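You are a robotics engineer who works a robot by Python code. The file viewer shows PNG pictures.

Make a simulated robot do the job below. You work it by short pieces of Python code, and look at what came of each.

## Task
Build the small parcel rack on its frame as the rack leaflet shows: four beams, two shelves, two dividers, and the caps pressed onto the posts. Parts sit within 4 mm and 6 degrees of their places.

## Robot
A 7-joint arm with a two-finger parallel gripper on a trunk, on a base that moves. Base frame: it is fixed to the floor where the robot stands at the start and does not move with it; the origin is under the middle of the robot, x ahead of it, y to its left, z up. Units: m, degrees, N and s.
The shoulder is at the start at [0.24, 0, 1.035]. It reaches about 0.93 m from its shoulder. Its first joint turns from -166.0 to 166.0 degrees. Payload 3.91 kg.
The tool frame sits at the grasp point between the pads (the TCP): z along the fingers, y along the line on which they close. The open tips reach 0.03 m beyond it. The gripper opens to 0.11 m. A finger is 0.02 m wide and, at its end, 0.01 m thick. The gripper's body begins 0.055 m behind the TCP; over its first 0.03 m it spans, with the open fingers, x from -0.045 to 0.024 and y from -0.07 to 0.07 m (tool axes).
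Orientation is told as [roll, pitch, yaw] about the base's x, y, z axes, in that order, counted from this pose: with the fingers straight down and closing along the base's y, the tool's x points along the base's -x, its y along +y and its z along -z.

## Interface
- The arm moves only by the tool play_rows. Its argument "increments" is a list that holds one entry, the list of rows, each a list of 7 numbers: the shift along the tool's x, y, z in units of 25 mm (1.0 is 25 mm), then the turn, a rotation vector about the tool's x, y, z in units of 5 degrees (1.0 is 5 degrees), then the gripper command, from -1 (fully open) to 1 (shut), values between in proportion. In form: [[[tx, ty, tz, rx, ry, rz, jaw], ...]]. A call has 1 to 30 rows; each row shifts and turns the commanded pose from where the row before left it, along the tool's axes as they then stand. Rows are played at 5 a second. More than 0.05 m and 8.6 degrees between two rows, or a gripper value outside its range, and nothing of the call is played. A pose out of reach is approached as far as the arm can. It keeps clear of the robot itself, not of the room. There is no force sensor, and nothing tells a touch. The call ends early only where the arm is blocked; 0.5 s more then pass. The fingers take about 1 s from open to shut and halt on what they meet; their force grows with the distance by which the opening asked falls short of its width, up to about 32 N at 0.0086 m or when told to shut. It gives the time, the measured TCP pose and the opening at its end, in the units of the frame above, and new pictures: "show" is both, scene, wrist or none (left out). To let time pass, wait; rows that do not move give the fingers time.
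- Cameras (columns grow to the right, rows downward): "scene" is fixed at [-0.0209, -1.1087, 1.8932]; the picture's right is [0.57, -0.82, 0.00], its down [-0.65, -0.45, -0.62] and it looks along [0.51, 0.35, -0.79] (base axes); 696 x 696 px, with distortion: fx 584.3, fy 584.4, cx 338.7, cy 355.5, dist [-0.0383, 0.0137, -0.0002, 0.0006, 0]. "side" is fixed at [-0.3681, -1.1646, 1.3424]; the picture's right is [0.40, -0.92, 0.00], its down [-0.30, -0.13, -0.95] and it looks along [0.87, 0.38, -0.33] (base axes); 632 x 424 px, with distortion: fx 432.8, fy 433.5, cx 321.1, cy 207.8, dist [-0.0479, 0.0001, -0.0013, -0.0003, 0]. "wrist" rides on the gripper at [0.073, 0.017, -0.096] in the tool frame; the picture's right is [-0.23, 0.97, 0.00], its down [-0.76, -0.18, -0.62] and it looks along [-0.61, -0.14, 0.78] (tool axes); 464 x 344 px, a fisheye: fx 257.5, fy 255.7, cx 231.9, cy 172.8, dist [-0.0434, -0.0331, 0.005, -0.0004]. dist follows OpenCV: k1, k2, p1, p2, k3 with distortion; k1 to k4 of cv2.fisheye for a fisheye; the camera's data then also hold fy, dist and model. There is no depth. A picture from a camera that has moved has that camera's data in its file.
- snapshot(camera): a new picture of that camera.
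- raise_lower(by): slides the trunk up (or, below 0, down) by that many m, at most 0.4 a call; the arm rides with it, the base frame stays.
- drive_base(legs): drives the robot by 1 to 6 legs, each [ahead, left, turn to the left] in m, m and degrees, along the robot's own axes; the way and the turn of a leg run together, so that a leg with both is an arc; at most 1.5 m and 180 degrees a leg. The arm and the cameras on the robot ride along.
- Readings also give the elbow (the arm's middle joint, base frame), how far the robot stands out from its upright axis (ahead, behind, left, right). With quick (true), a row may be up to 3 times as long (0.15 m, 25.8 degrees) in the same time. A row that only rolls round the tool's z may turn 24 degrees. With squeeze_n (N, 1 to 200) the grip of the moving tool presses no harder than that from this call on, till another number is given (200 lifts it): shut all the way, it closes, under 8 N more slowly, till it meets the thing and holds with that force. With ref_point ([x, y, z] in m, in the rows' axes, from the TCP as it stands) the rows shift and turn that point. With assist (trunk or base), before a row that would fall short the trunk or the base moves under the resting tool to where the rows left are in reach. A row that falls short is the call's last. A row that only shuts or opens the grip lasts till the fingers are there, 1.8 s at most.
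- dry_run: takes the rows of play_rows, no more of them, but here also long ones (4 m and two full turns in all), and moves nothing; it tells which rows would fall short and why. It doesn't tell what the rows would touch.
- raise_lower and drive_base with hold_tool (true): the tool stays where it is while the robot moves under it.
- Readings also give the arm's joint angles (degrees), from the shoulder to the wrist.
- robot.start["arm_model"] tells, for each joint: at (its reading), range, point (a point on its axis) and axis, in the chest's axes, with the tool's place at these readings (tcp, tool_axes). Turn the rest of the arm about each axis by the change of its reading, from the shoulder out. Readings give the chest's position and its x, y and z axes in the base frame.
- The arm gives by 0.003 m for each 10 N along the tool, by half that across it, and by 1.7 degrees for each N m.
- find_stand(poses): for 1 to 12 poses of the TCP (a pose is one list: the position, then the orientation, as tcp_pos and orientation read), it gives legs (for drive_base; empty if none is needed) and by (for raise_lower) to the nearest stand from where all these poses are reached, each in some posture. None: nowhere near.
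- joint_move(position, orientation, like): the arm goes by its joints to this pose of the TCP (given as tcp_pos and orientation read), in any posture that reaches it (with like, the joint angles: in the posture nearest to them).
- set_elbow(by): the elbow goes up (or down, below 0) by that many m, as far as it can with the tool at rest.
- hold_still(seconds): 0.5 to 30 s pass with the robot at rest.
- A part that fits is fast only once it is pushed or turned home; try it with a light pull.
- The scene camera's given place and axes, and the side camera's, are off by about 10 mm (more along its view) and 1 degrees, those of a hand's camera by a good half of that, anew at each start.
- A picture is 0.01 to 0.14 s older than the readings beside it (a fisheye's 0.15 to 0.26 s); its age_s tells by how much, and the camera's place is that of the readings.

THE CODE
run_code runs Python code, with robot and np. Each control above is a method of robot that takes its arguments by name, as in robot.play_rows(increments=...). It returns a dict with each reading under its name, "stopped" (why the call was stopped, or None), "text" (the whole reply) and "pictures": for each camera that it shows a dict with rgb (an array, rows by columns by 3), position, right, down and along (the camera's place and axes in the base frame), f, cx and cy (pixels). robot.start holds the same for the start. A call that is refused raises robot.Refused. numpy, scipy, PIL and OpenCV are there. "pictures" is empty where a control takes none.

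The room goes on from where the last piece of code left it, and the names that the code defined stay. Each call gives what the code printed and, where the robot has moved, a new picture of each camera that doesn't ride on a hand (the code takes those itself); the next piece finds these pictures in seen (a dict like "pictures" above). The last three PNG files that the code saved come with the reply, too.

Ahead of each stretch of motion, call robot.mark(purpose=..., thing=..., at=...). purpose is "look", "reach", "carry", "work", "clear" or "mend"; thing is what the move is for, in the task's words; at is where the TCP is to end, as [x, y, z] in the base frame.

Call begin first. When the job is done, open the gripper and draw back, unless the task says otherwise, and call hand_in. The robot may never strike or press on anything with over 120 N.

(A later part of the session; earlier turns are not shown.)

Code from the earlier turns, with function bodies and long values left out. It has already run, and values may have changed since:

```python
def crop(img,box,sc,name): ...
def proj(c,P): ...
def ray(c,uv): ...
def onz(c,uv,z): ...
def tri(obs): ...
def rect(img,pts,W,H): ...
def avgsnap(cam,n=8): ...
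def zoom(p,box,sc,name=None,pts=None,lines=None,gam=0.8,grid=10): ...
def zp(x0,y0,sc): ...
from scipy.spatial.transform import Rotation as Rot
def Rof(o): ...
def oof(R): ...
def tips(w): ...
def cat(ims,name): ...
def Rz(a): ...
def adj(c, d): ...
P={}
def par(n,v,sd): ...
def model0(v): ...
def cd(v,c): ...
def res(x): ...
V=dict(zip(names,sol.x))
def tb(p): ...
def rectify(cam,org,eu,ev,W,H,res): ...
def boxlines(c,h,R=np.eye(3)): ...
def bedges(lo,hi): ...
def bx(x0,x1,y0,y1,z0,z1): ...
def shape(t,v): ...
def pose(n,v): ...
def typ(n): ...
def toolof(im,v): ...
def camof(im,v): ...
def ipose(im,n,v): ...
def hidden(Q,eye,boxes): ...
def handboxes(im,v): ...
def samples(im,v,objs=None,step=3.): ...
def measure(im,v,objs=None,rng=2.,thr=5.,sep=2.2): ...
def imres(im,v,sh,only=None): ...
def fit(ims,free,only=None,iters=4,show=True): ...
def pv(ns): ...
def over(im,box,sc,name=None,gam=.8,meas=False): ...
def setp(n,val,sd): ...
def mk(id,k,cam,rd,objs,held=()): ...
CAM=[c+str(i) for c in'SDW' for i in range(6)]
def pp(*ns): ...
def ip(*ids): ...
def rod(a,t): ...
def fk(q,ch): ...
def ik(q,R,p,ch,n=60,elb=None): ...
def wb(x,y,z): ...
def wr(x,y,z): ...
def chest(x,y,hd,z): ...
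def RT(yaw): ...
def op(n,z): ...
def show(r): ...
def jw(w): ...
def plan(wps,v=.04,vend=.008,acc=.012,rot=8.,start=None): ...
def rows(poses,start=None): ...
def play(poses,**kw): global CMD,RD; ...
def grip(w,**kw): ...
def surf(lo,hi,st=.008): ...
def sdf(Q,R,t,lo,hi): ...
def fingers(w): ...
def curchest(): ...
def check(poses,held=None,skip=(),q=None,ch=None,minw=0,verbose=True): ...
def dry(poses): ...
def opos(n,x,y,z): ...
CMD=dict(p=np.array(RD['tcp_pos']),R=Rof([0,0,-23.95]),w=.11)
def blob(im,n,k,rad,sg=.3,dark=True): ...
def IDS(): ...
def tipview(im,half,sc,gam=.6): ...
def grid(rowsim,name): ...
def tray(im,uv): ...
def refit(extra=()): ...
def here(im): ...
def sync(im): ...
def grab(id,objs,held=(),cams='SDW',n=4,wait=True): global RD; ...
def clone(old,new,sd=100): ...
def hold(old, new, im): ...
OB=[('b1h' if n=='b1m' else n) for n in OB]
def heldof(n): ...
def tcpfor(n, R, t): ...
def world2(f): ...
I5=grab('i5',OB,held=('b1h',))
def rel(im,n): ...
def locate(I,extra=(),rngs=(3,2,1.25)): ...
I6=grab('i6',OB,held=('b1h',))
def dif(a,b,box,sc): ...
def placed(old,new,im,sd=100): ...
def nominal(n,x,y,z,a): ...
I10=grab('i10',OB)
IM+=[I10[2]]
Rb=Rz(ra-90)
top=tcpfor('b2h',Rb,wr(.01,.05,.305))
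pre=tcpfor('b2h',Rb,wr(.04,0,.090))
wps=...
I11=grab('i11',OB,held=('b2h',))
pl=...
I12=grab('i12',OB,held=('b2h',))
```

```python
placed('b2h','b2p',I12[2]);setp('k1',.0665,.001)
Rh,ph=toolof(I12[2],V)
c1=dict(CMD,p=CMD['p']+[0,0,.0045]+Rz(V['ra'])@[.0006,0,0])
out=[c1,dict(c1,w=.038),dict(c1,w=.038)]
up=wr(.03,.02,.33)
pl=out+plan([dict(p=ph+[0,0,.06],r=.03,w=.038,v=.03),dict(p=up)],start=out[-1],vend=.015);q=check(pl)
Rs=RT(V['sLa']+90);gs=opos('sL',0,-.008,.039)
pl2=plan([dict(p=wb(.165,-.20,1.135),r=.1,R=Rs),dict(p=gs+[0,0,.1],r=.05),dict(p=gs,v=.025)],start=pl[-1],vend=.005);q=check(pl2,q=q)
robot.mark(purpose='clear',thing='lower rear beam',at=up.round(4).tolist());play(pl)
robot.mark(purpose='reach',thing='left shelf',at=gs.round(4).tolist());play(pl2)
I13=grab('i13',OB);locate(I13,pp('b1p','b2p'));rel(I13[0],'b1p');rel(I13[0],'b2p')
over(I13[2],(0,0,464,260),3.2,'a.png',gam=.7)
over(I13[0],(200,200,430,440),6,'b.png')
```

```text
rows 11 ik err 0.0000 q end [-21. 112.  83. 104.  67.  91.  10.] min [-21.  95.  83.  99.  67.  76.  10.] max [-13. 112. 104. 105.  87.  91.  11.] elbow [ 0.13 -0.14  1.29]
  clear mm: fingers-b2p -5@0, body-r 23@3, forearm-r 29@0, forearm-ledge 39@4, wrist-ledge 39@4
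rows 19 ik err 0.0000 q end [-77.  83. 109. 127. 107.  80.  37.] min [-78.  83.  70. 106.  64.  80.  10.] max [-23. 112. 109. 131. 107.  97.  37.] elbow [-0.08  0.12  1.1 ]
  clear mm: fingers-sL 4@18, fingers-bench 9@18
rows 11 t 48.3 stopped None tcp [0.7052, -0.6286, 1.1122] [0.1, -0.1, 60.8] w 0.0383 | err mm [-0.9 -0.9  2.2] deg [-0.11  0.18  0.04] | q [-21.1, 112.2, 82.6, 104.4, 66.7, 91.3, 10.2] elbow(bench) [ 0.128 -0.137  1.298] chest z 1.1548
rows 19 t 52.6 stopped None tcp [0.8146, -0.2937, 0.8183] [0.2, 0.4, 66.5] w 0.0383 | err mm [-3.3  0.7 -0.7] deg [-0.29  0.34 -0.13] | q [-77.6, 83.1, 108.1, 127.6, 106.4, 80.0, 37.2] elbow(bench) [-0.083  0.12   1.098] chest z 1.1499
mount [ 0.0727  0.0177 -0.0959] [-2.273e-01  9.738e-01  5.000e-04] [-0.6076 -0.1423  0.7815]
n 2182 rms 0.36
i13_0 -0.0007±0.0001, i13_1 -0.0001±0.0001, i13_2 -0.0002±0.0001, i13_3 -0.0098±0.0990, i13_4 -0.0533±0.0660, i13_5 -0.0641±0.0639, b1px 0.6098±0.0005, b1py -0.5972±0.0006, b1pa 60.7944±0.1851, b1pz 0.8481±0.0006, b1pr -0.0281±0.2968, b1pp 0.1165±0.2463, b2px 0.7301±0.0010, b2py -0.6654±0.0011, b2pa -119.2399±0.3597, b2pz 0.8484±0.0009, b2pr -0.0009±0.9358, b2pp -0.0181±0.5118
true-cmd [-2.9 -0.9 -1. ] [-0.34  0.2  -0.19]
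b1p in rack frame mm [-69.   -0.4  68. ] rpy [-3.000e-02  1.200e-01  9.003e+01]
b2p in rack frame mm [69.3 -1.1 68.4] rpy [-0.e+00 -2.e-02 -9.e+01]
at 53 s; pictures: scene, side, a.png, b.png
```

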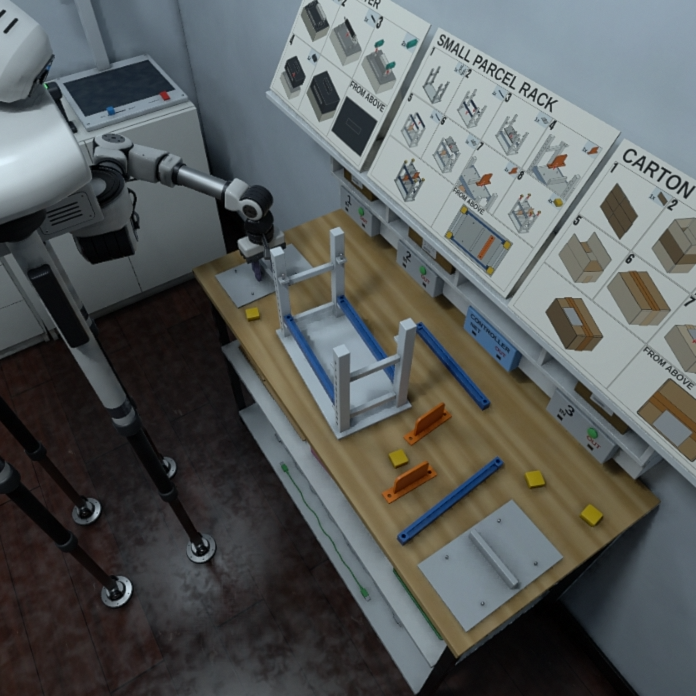

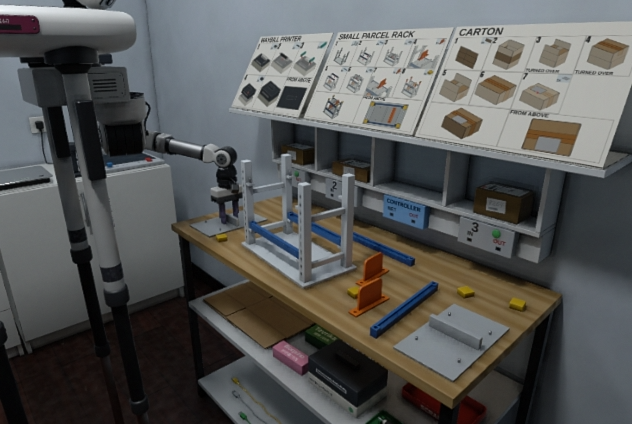

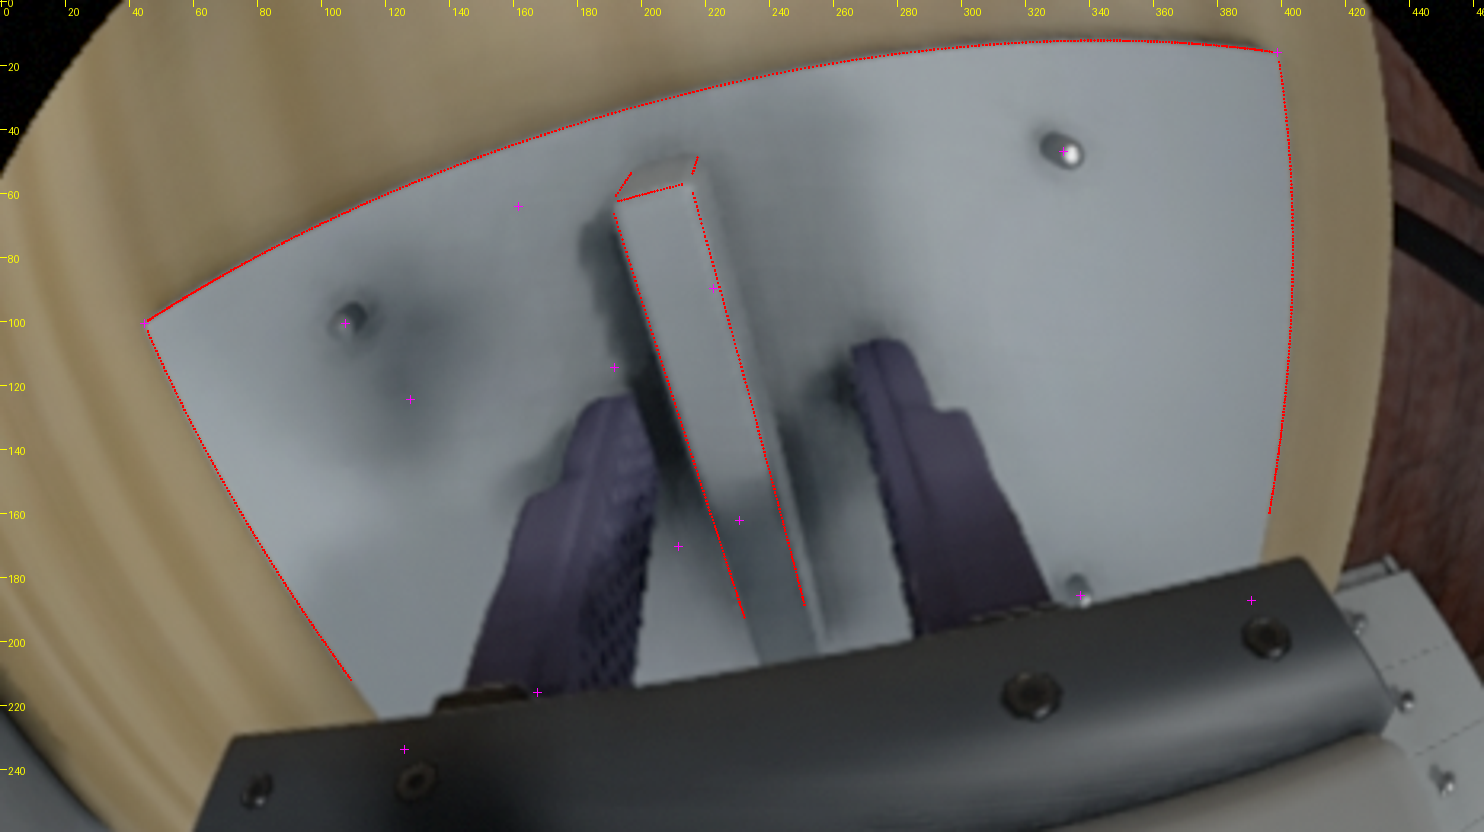

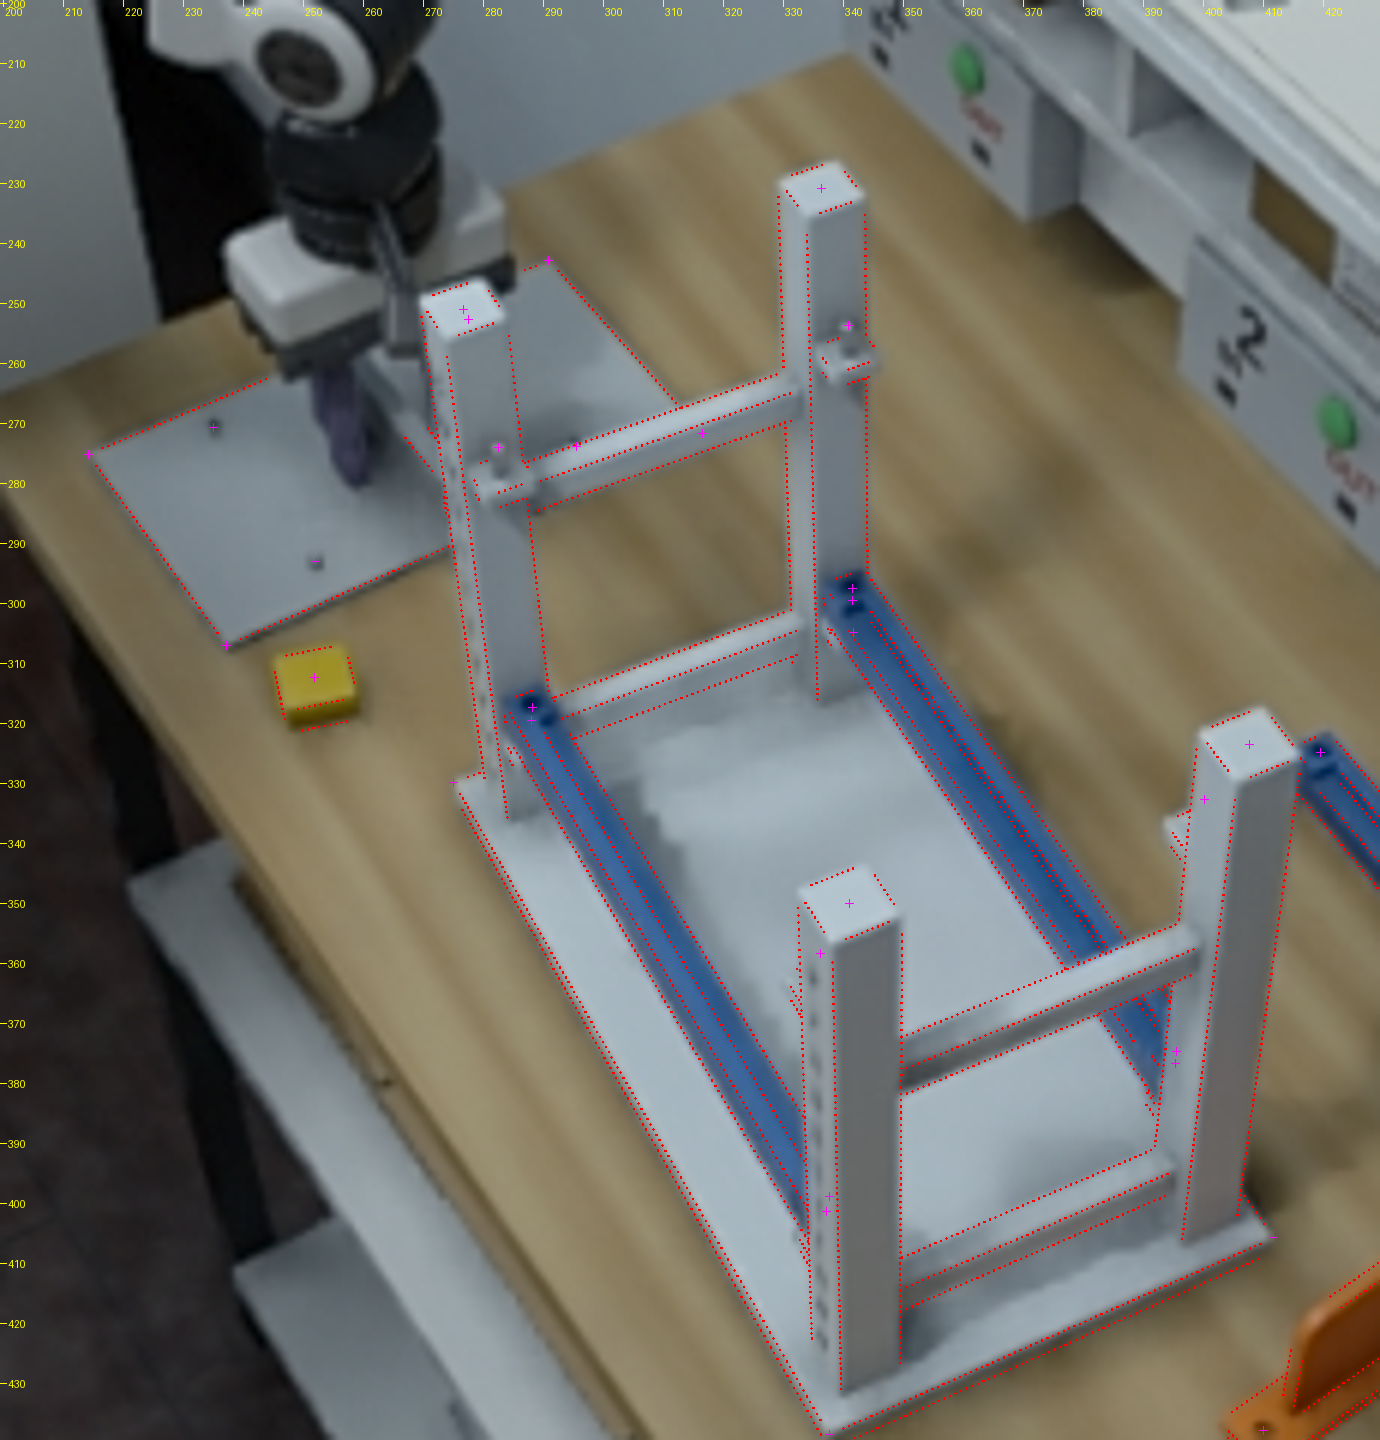

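```python
IM+=[I13[2]];refit();pv(CAM[12:]);pv(['sl','sw','sh','qw','by','bk'])
sync(I13[2]);gs=opos('sL',0,-.008,.0385)
play([dict(p=gs,R=RT(V['sLa']+90),w=.038),dict(p=gs,R=RT(V['sLa']+90),w=0)])
OB[OB.index('sL')]='sLh'
I14=grab('i14',OB,held=('sLh',));hold('sL','sLh',I14[2]);locate(I14,pp('sLh'))
sync(I14[2]);ra=V['ra'];Rsh=Rz(ra-90)
setp('sLhr',V['sLhr'],.3);setp('sLhp',V['sLhp'],.5)
top=tcpfor('sLh',Rsh,wr(0,0,.24))
wps=[dict(p=CMD['p']+[0,0,.08],r=.05),dict(p=wb(.155,-.165,1.135),R=RT(ra+45),r=.08),dict(tcpfor('sLh',Rsh,wr(0,0,.315)),r=.04),dict(top,v=.02)]
pl=plan(wps,vend=.006);q=check(pl,held=heldof('sLh'),minw=.012)
pl2=plan([dict(tcpfor('sLh',Rsh,wr(0,0,.082)),v=.02)],start=pl[-1]);q=check(pl2,held=heldof('sLh'),minw=.012,q=q);dry(pl)
over(I14[2],(0,0,464,260),3.2,'a.png',gam=.7)
```

```text
n 5807 rms 0.39
W0 -0.0023±0.0003, W1 0.0050±0.0003, W2 -0.0016±0.0005, W3 0.0056±0.0538, W4 0.1141±0.0642, W5 0.2937±0.0711
sl 0.1186±0.0002, sw 0.0699±0.0001, sh 0.0054±0.0002, qw 0.0055±0.0000, by 0.0011±0.0001, bk 0.1204±0.0002
sync [-2.7 -0.9 -1. ] [-0.32  0.22 -0.17]
rows 2 t 54.1 stopped None tcp [0.8183, -0.2947, 0.8196] [0.0, -0.2, 66.9] w 0.0119 | err mm [ 0.4 -0.3  1.1] deg [ 0.18 -0.08  0.27] | q [-77.3, 83.2, 108.0, 127.3, 106.6, 80.1, 36.7] elbow(bench) [-0.082  0.119  1.097] chest z 1.1498
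mount [ 0.072   0.0167 -0.0963] [-0.2247  0.9745  0.0025] [-0.6059 -0.1417  0.7828]
n 2167 rms 0.37
i14_0 -0.0004±0.0005, i14_1 -0.0001±0.0005, i14_2 -0.0004±0.0005, i14_3 -0.0257±0.1109, i14_4 -0.0114±0.1056, i14_5 -0.0023±0.1124, sLhx 0.0084±0.0001, sLhy 0.0001±0.0001, sLha -90.2809±0.0741, sLhz -0.0391±0.0002, sLhr -0.0753±0.1638, sLhp 0.1754±0.0617
true-cmd [-0.1 -0.4  0.6] [ 0.16 -0.09  0.27]
sync [-0.1 -0.4  0.6] [ 0.16 -0.09  0.27]
rows 22 ik err 0.0000 q end [-18. 105.  83. 112.  74.  91.  91.] min [-78.  84.  65. 109.  63.  81.  36.] max [-18. 110. 106. 131. 105. 102.  92.] elbow [ 0.15 -0.15  1.25]
  clear mm: held-bench 16@0, held-r 16@21, held-c1 25@0, fingers-bench 25@0
rows 9 ik err 0.0000 q end [-17.  94.  99. 114.  90.  80.  88.] min [-18.  94.  84. 112.  75.  80.  88.] max [-17. 104.  99. 115.  90.  90.  90.] elbow [ 0.16 -0.15  1.17]
  clear mm: held-b2p -1@8, held-b1p 0@8, held-r 3@1
dry: every row is in reach
at 55 s; pictures: scene, side, a.png
```

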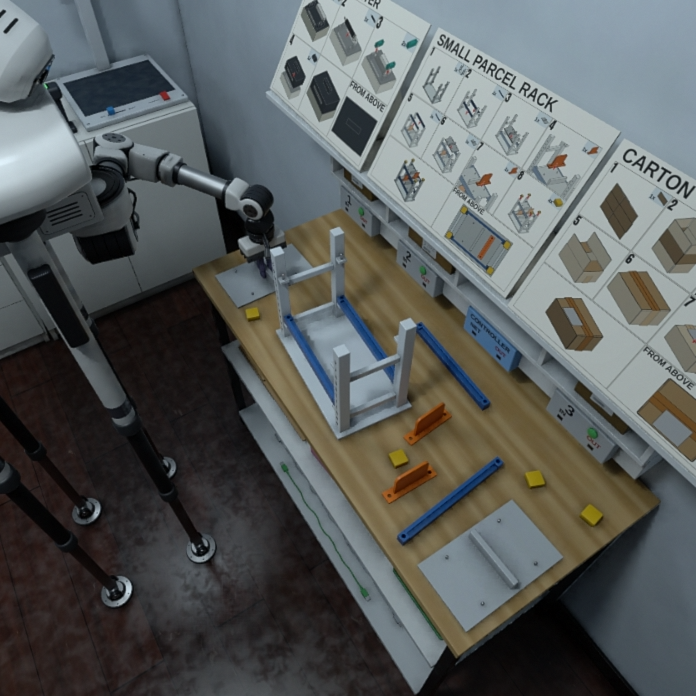

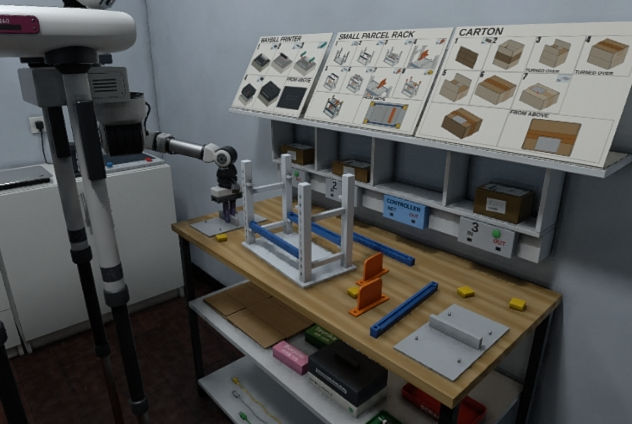

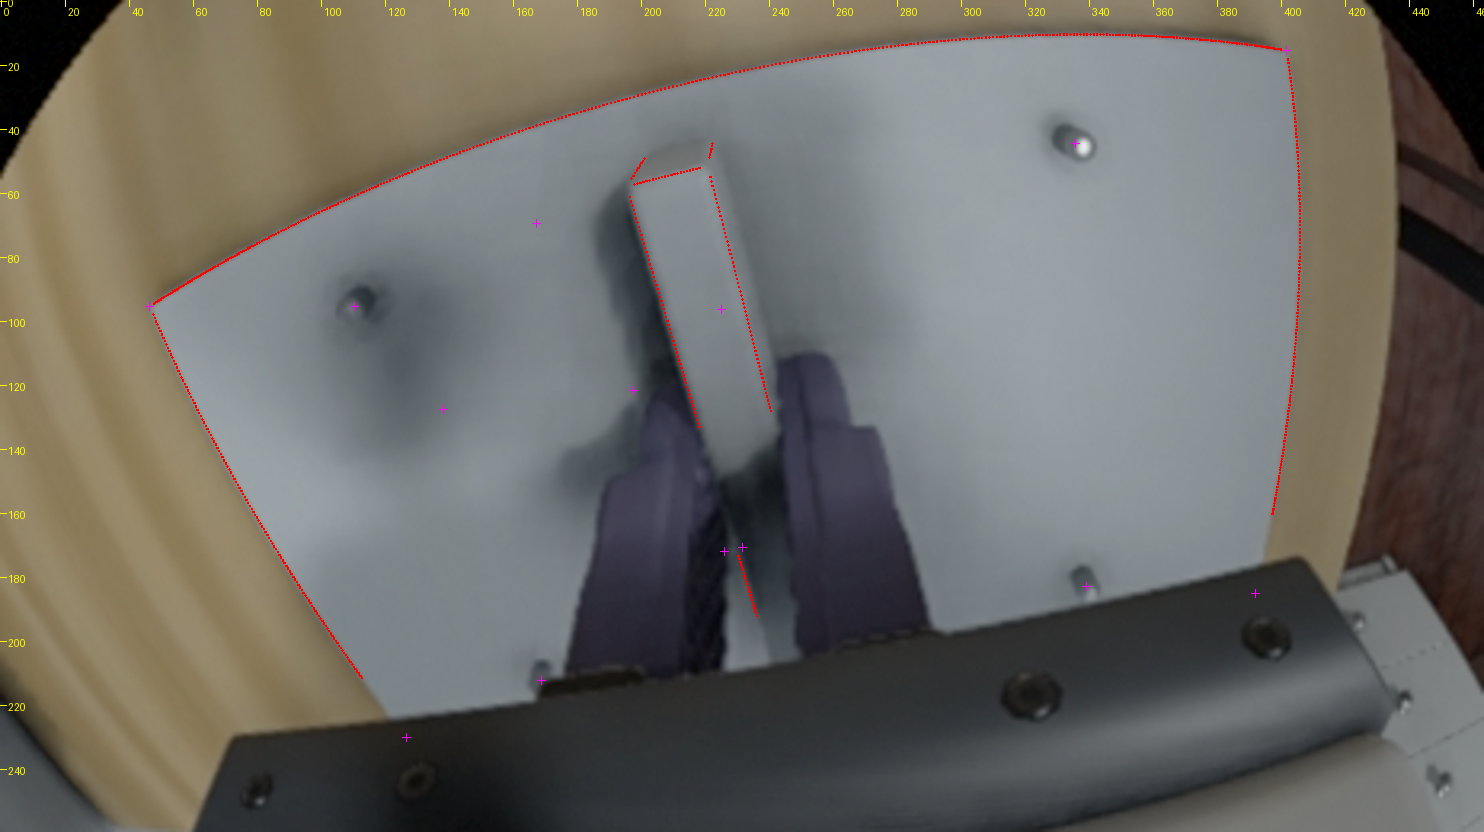

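```python
robot.mark(purpose='carry',thing='lower shelf',at=tcpfor('sLh',Rsh,wr(0,0,.082))['p'].round(4).tolist())
play(pl)
I15=grab('i15',OB,held=('sLh',));locate(I15,pp('sLh'));rel(I15[0],'sLh')
over(I15[2],(0,0,464,260),3.2,'a.png',gam=.8)
cat([over(I15[0],(260,220,430,400),5.5),over(I15[1],(235,130,365,260),6)],'b.png')
```

```text
rows 22 t 59.4 stopped None tcp [0.6639, -0.6259, 1.0587] [-0.1, 0.2, -29.1] w 0.0119 | err mm [ 1.1  0.4 -0.4] deg [ 0.2   0.2  -0.14] | q [-18.6, 105.4, 82.8, 111.8, 72.9, 90.8, 91.0] elbow(bench) [ 0.148 -0.144  1.247] chest z 1.1495
mount [ 0.0736  0.0177 -0.0978] [-0.2267  0.974  -0.0024] [-0.6078 -0.1395  0.7817]
n 2174 rms 0.4
i15_0 -0.0002±0.0001, i15_1 0.0001±0.0001, i15_2 0.0005±0.0001, i15_3 0.0028±0.0239, i15_4 -0.1525±0.0475, i15_5 0.0625±0.0239, sLhx 0.0082±0.0001, sLhy 0.0000±0.0001, sLha -90.1478±0.0604, sLhz -0.0391±0.0001, sLhr -0.0984±0.1353, sLhp 0.0850±0.0554
true-cmd [ 0.6  0.3 -0. ] [ 0.2   0.05 -0.07]
sLh in rack frame mm [1.0e-01 6.0e-01 2.4e+02] rpy [-1.700e-01  6.000e-02 -8.994e+01]
at 60 s; pictures: scene, side, a.png, b.png
```

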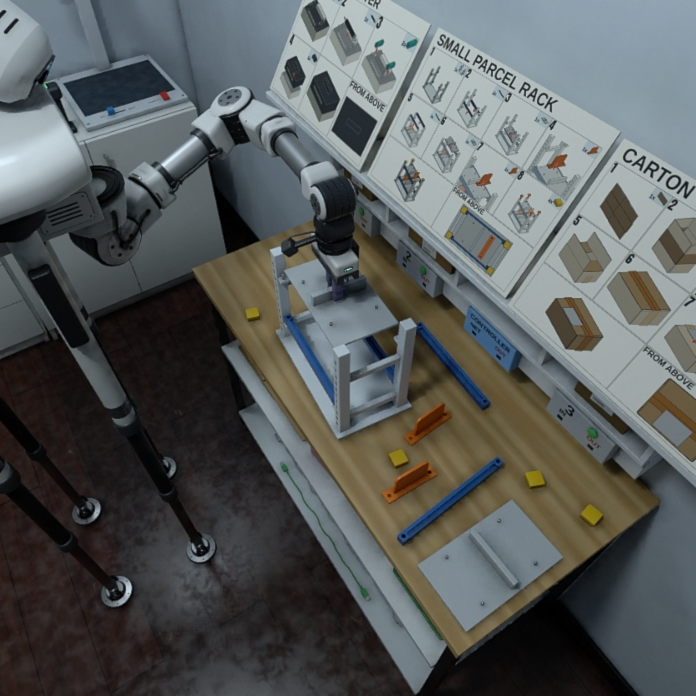

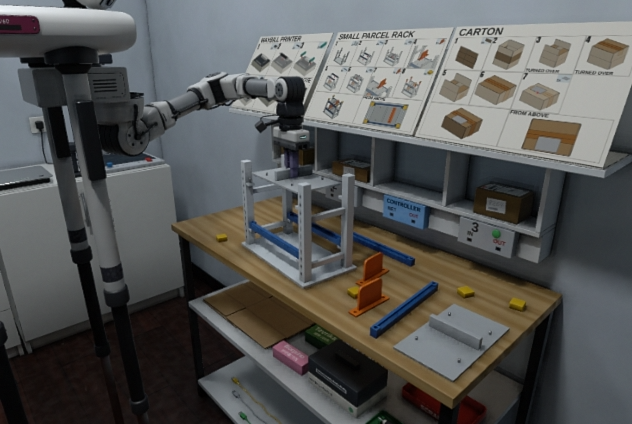

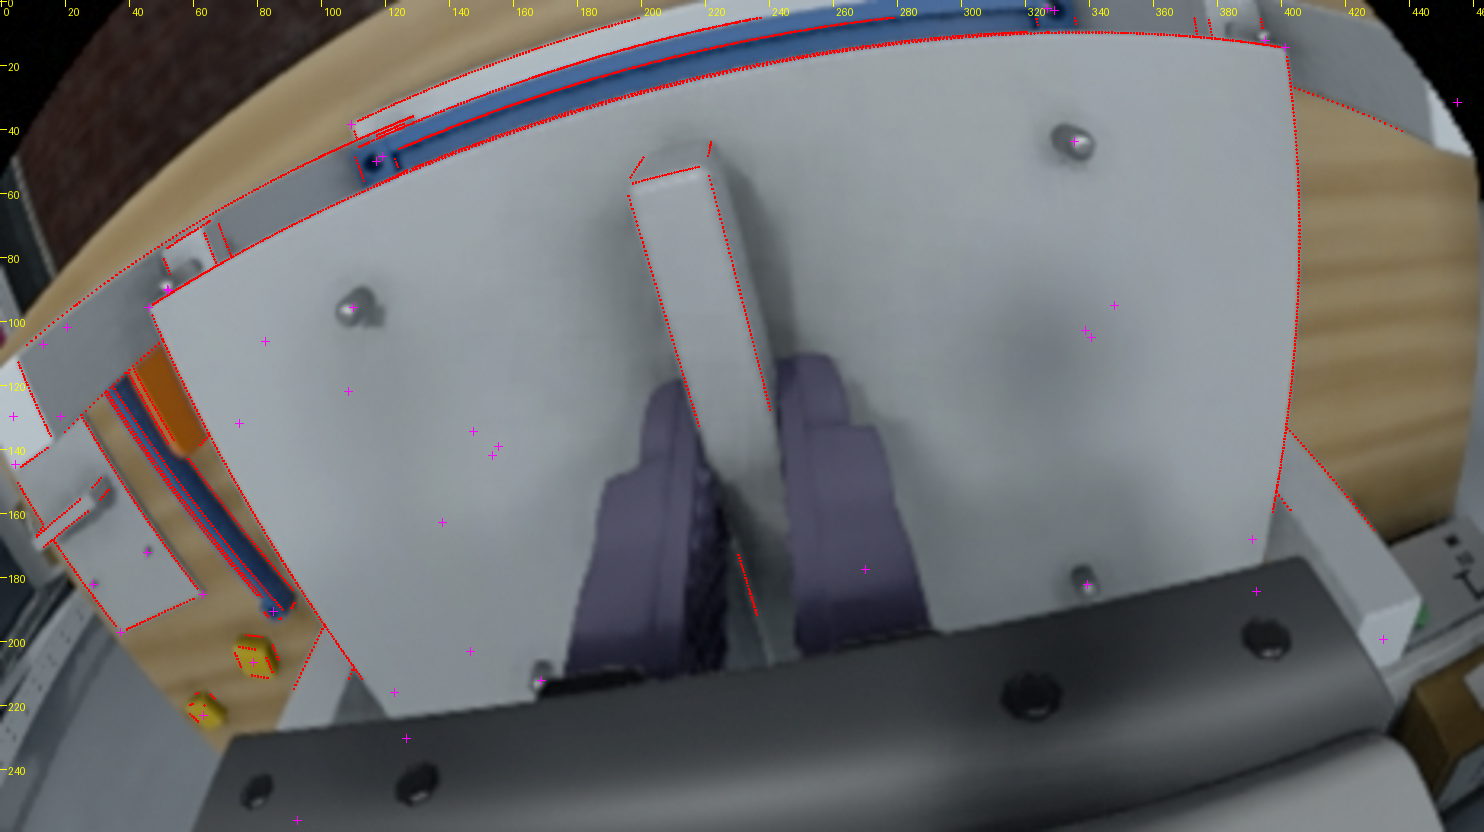

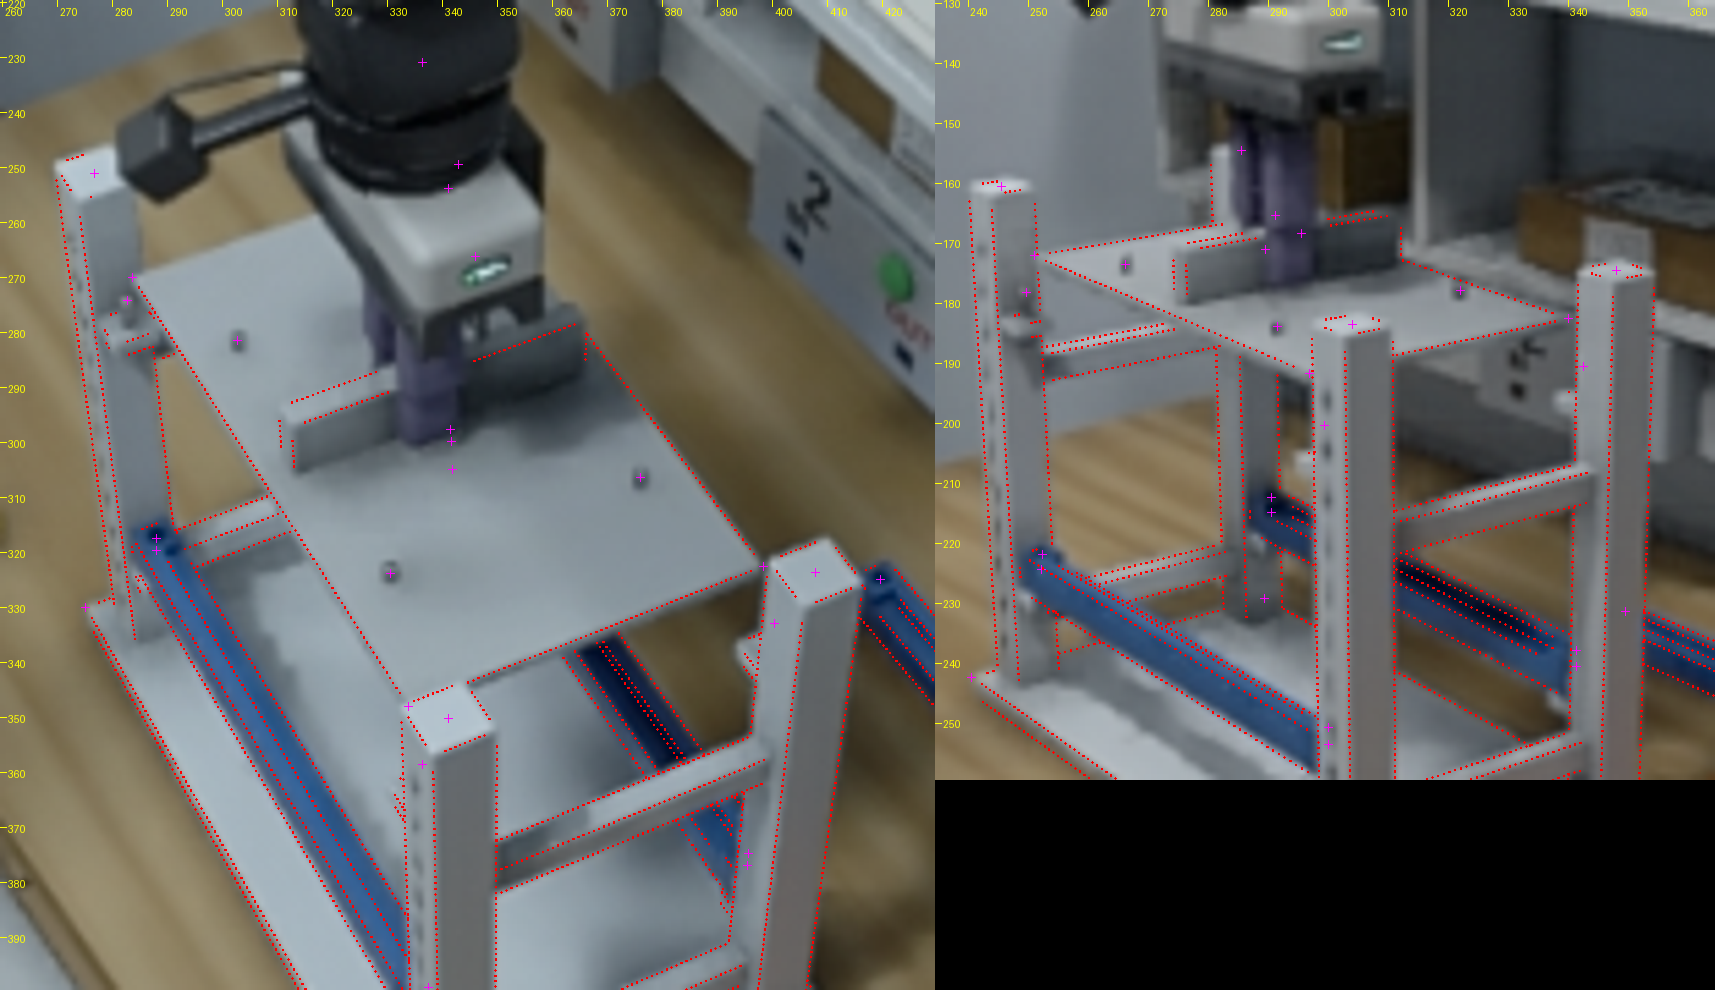

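```python
for n in pp('b1p','b2p'): P[n][1]=.002 if n[-1] in'xyz' else .3
IM+=I15+[I11[2],I12[2]];refit();pv(CAM);pv(['zt','kv','sl','sw','by','bk']+pp('r'));rel(I15[0],'sLh');rel(I15[0],'b1p');rel(I15[0],'b2p')
sync(I15[2]);ra=V['ra'];Rsh=Rz(ra-90)
pl=plan([dict(tcpfor('sLh',Rsh,wr(0,0,.226)),r=.002,v=.008),dict(tcpfor('sLh',Rsh,wr(0,0,.19)),r=.002,v=.011),dict(tcpfor('sLh',Rsh,wr(0,0,.0925)),v=.025)],vend=.004,acc=.008)
q=check(pl,held=heldof('sLh'),minw=.012)
play(pl)
I16=grab('i16',OB,held=('sLh',));locate(I16,pp('sLh'));rel(I16[0],'sLh')
over(I16[2],(0,0,464,260),3.2,'a.png',gam=.8)
cat([over(I16[0],(270,270,420,420),6),over(I16[1],(240,190,355,285),7)],'b.png')
```

```text
n 8917 rms 0.38
S0 0.0019±0.0012, S1 0.0009±0.0008, S2 0.0228±0.0012, S3 0.3393±0.0298, S4 -0.2199±0.0449, S5 0.7904±0.0533, D0 0.0015±0.0016, D1 -0.0030±0.0008, D2 -0.0029±0.0013, D3 -0.3989±0.0342, D4 0.1637±0.0665, D5 -0.1444±0.0311, W0 -0.0025±0.0003, W1 0.0048±0.0003, W2 -0.0016±0.0004, W3 -0.0243±0.0465, W4 0.1437±0.0549, W5 0.2991±0.0616
zt 0.7802±0.0005, kv 0.1211±0.0002, sl 0.1187±0.0001, sw 0.0699±0.0001, by 0.0011±0.0000, bk 0.1204±0.0002, rx 0.6703±0.0004, ry -0.6304±0.0004, ra -29.2471±0.0662
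sLh in rack frame mm [1.0e-01 6.0e-01 2.4e+02] rpy [-1.400e-01  6.000e-02 -8.993e+01]
b1p in rack frame mm [-69.1  -0.5  68.5] rpy [-4.400e-01  5.000e-02  9.004e+01]
b2p in rack frame mm [69.3 -0.9 68. ] rpy [ 4.000e-02  1.200e-01 -8.998e+01]
sync [0.8 0.4 0.1] [ 0.2   0.08 -0.08]
rows 11 ik err 0.0000 q end [-17.  95.  98. 114.  89.  80.  88.] min [-18.  95.  84. 112.  74.  80.  88.] max [-17. 105.  98. 114.  89.  90.  91.] elbow [ 0.16 -0.15  1.18]
  clear mm: held-r 2@3, held-b1p 3@10, held-b2p 4@10
rows 11 t 62.6 stopped None tcp [0.6622, -0.6255, 0.9121] [-0.1, -0.3, -29.1] w 0.0119 | err mm [-1.   0.8  0.4] deg [-0.12 -0.23  0.02] | q [-17.0, 95.5, 98.5, 114.7, 88.8, 79.8, 88.0] elbow(bench) [ 0.16  -0.15   1.176] chest z 1.1495
mount [ 0.0716  0.0165 -0.0968] [-0.2276  0.9737  0.0028] [-0.6058 -0.1438  0.7825]
n 2068 rms 0.43
i16_0 0.0004±0.0001, i16_1 -0.0009±0.0001, i16_2 -0.0004±0.0001, i16_3 -0.1747±0.0348, i16_4 0.0188±0.0597, i16_5 0.0043±0.0281, sLhx 0.0080±0.0001, sLhy -0.0000±0.0001, sLha -90.1499±0.0705, sLhz -0.0392±0.0002, sLhr -0.2033±0.1617, sLhp 0.1138±0.0629
true-cmd [-0.6 -0.   0.2] [-0.29 -0.21  0.02]
sLh in rack frame mm [-0.4 -0.4 92.7] rpy [  0.17  -0.15 -90.  ]
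at 63 s; pictures: scene, side, a.png, b.png
```

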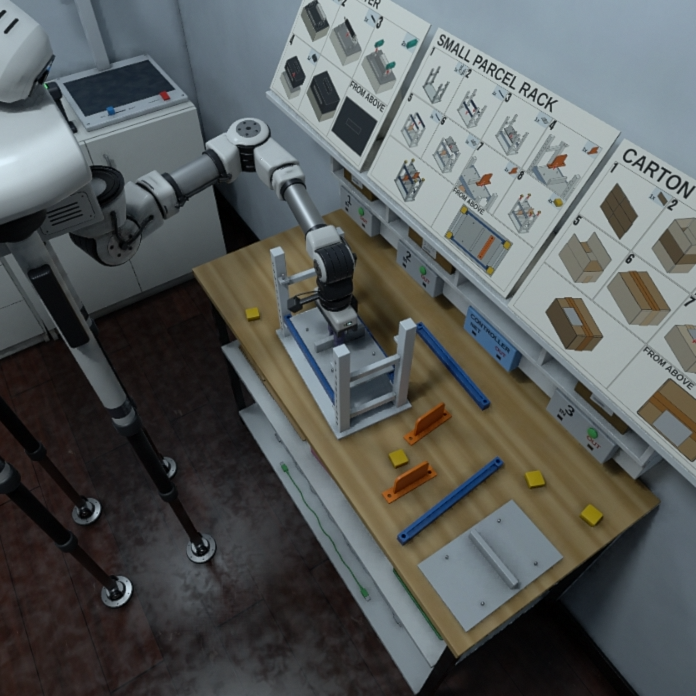

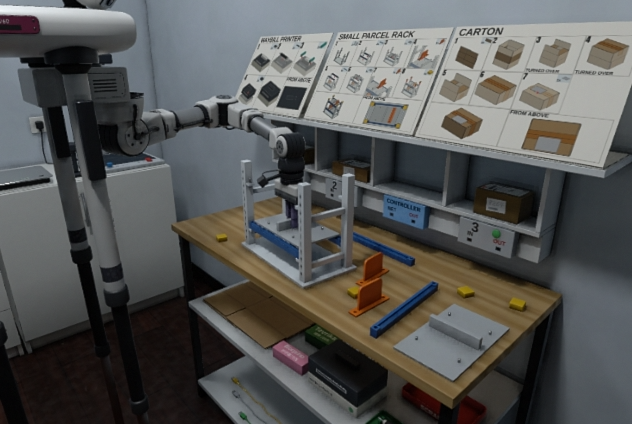

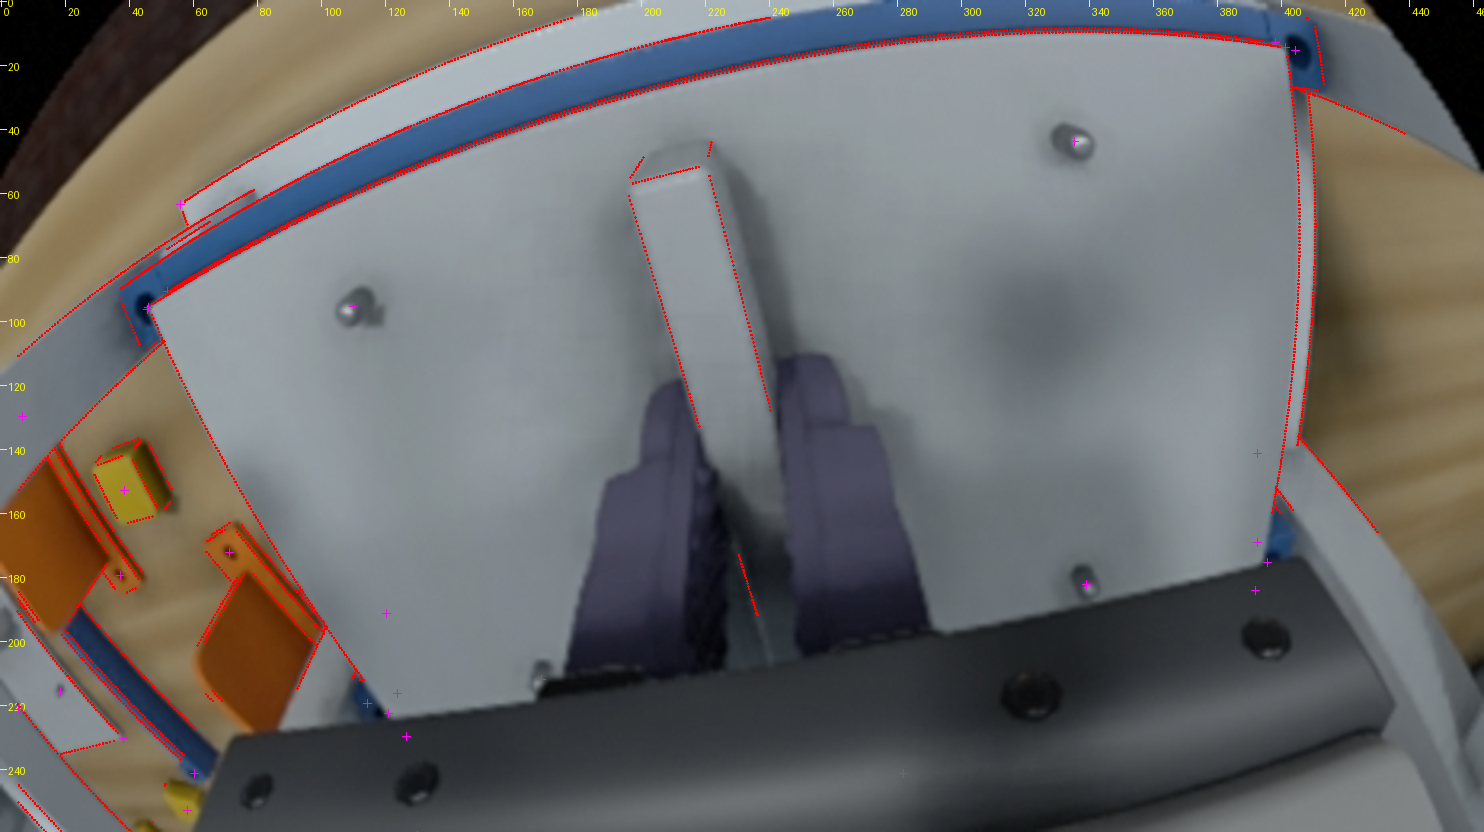

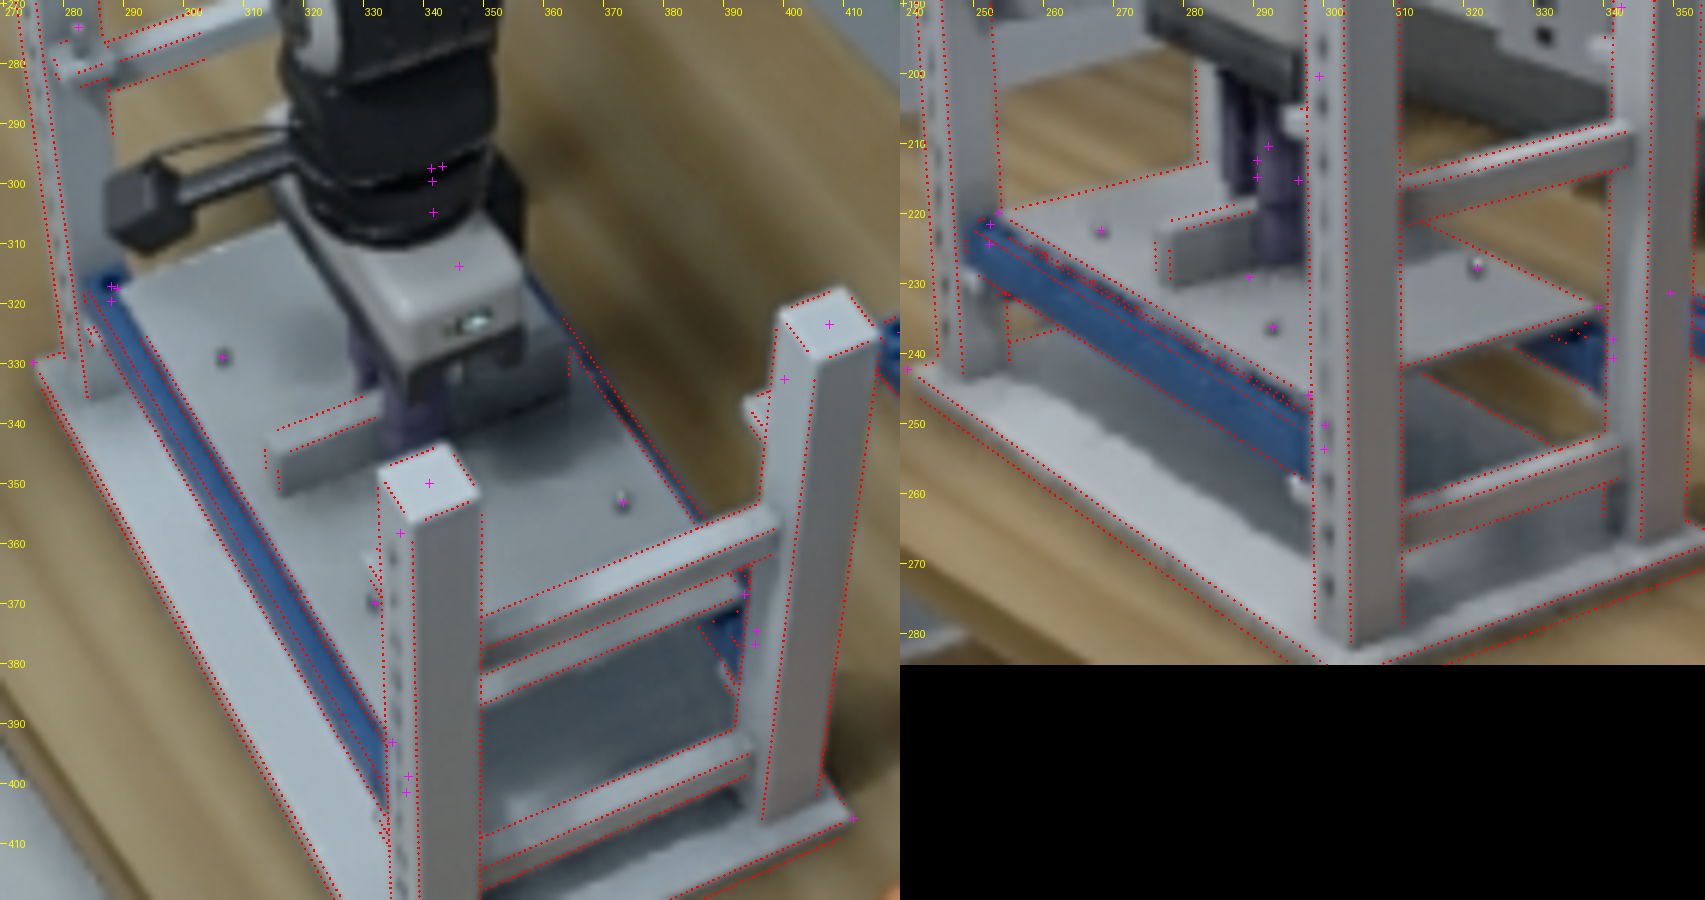

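```python
sync(I16[2])
def Ry(a): return Rot.from_euler('y',a,degrees=True).as_matrix()
def shelfp(n,x,y,z,t,yaw=-90): return dict(tcpfor(n,Rz(V['ra'])@Ry(t)@Rz(yaw),wr(x,y,z)),w=0)
pl=[shelfp('sLh',.0012,-.0005,.0925,-1.5),shelfp('sLh',.0016,-.0005,.090,-3),shelfp('sLh',.0016,-.0005,.0875,-3),shelfp('sLh',.0004,-.0005,.0872,-3),shelfp('sLh',-.0008,-.0005,.0872,-3),
    shelfp('sLh',-.0008,-.0005,.086,-2.2),shelfp('sLh',-.0008,-.0005,.0843,-1.1),shelfp('sLh',-.0006,-.0005,.0825,0),shelfp('sLh',-.0004,-.0005,.080,0)]
q=check(pl,held=heldof('sLh'),minw=.012)
play(pl)
I17=grab('i17',OB,held=('sLh',));locate(I17,pp('sLh'));rel(I17[0],'sLh')
over(I17[2],(0,0,464,260),3.2,'a.png',gam=.8)
cat([zoom(I17[0]['cam'],(270,270,420,420),6),zoom(I17[1]['cam'],(240,190,355,285),7)],'b.png')
```

```text
sync [-0.6 -0.   0.2] [-0.29 -0.21  0.02]
rows 9 ik err 0.0000 q end [-17.  95. 100. 114.  90.  79.  88.] min [-17.  95.  99. 114.  90.  79.  85.] max [-17.  96. 100. 116.  92.  79.  88.] elbow [ 0.16 -0.15  1.17]
  clear mm: held-b1p -3@8, held-b2p -3@8, held-r 6@8
rows 9 t 65.0 stopped None tcp [0.6619, -0.6259, 0.9059] [-0.1, -1.1, -29.1] w 0.012 | err mm [-0.7  0.7  6.6] deg [-0.42 -0.79 -0.  ] | q [-16.8, 95.3, 99.5, 114.8, 90.1, 79.1, 87.6] elbow(bench) [ 0.159 -0.151  1.179] chest z 1.1493
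mount [ 0.071   0.0179 -0.0977] [-0.2267  0.9739 -0.    ] [-0.6068 -0.1413  0.7822]
n 2038 rms 0.41
i17_0 0.0008±0.0001, i17_1 -0.0002±0.0001, i17_2 -0.0003±0.0001, i17_3 -0.0083±0.0320, i17_4 0.0093±0.0605, i17_5 -0.0339±0.0279, sLhx 0.0083±0.0002, sLhy 0.0002±0.0001, sLha -89.9420±0.2101, sLhz -0.0391±0.0002, sLhr 0.6369±0.2004, sLhp 0.2996±0.0716
true-cmd [0.2 0.4 6.3] [-0.52 -0.73 -0.04]
sLh in rack frame mm [ 0.4  0.1 86.5] rpy [  1.73   0.09 -89.83]
at 66 s; pictures: scene, side, a.png, b.png
```

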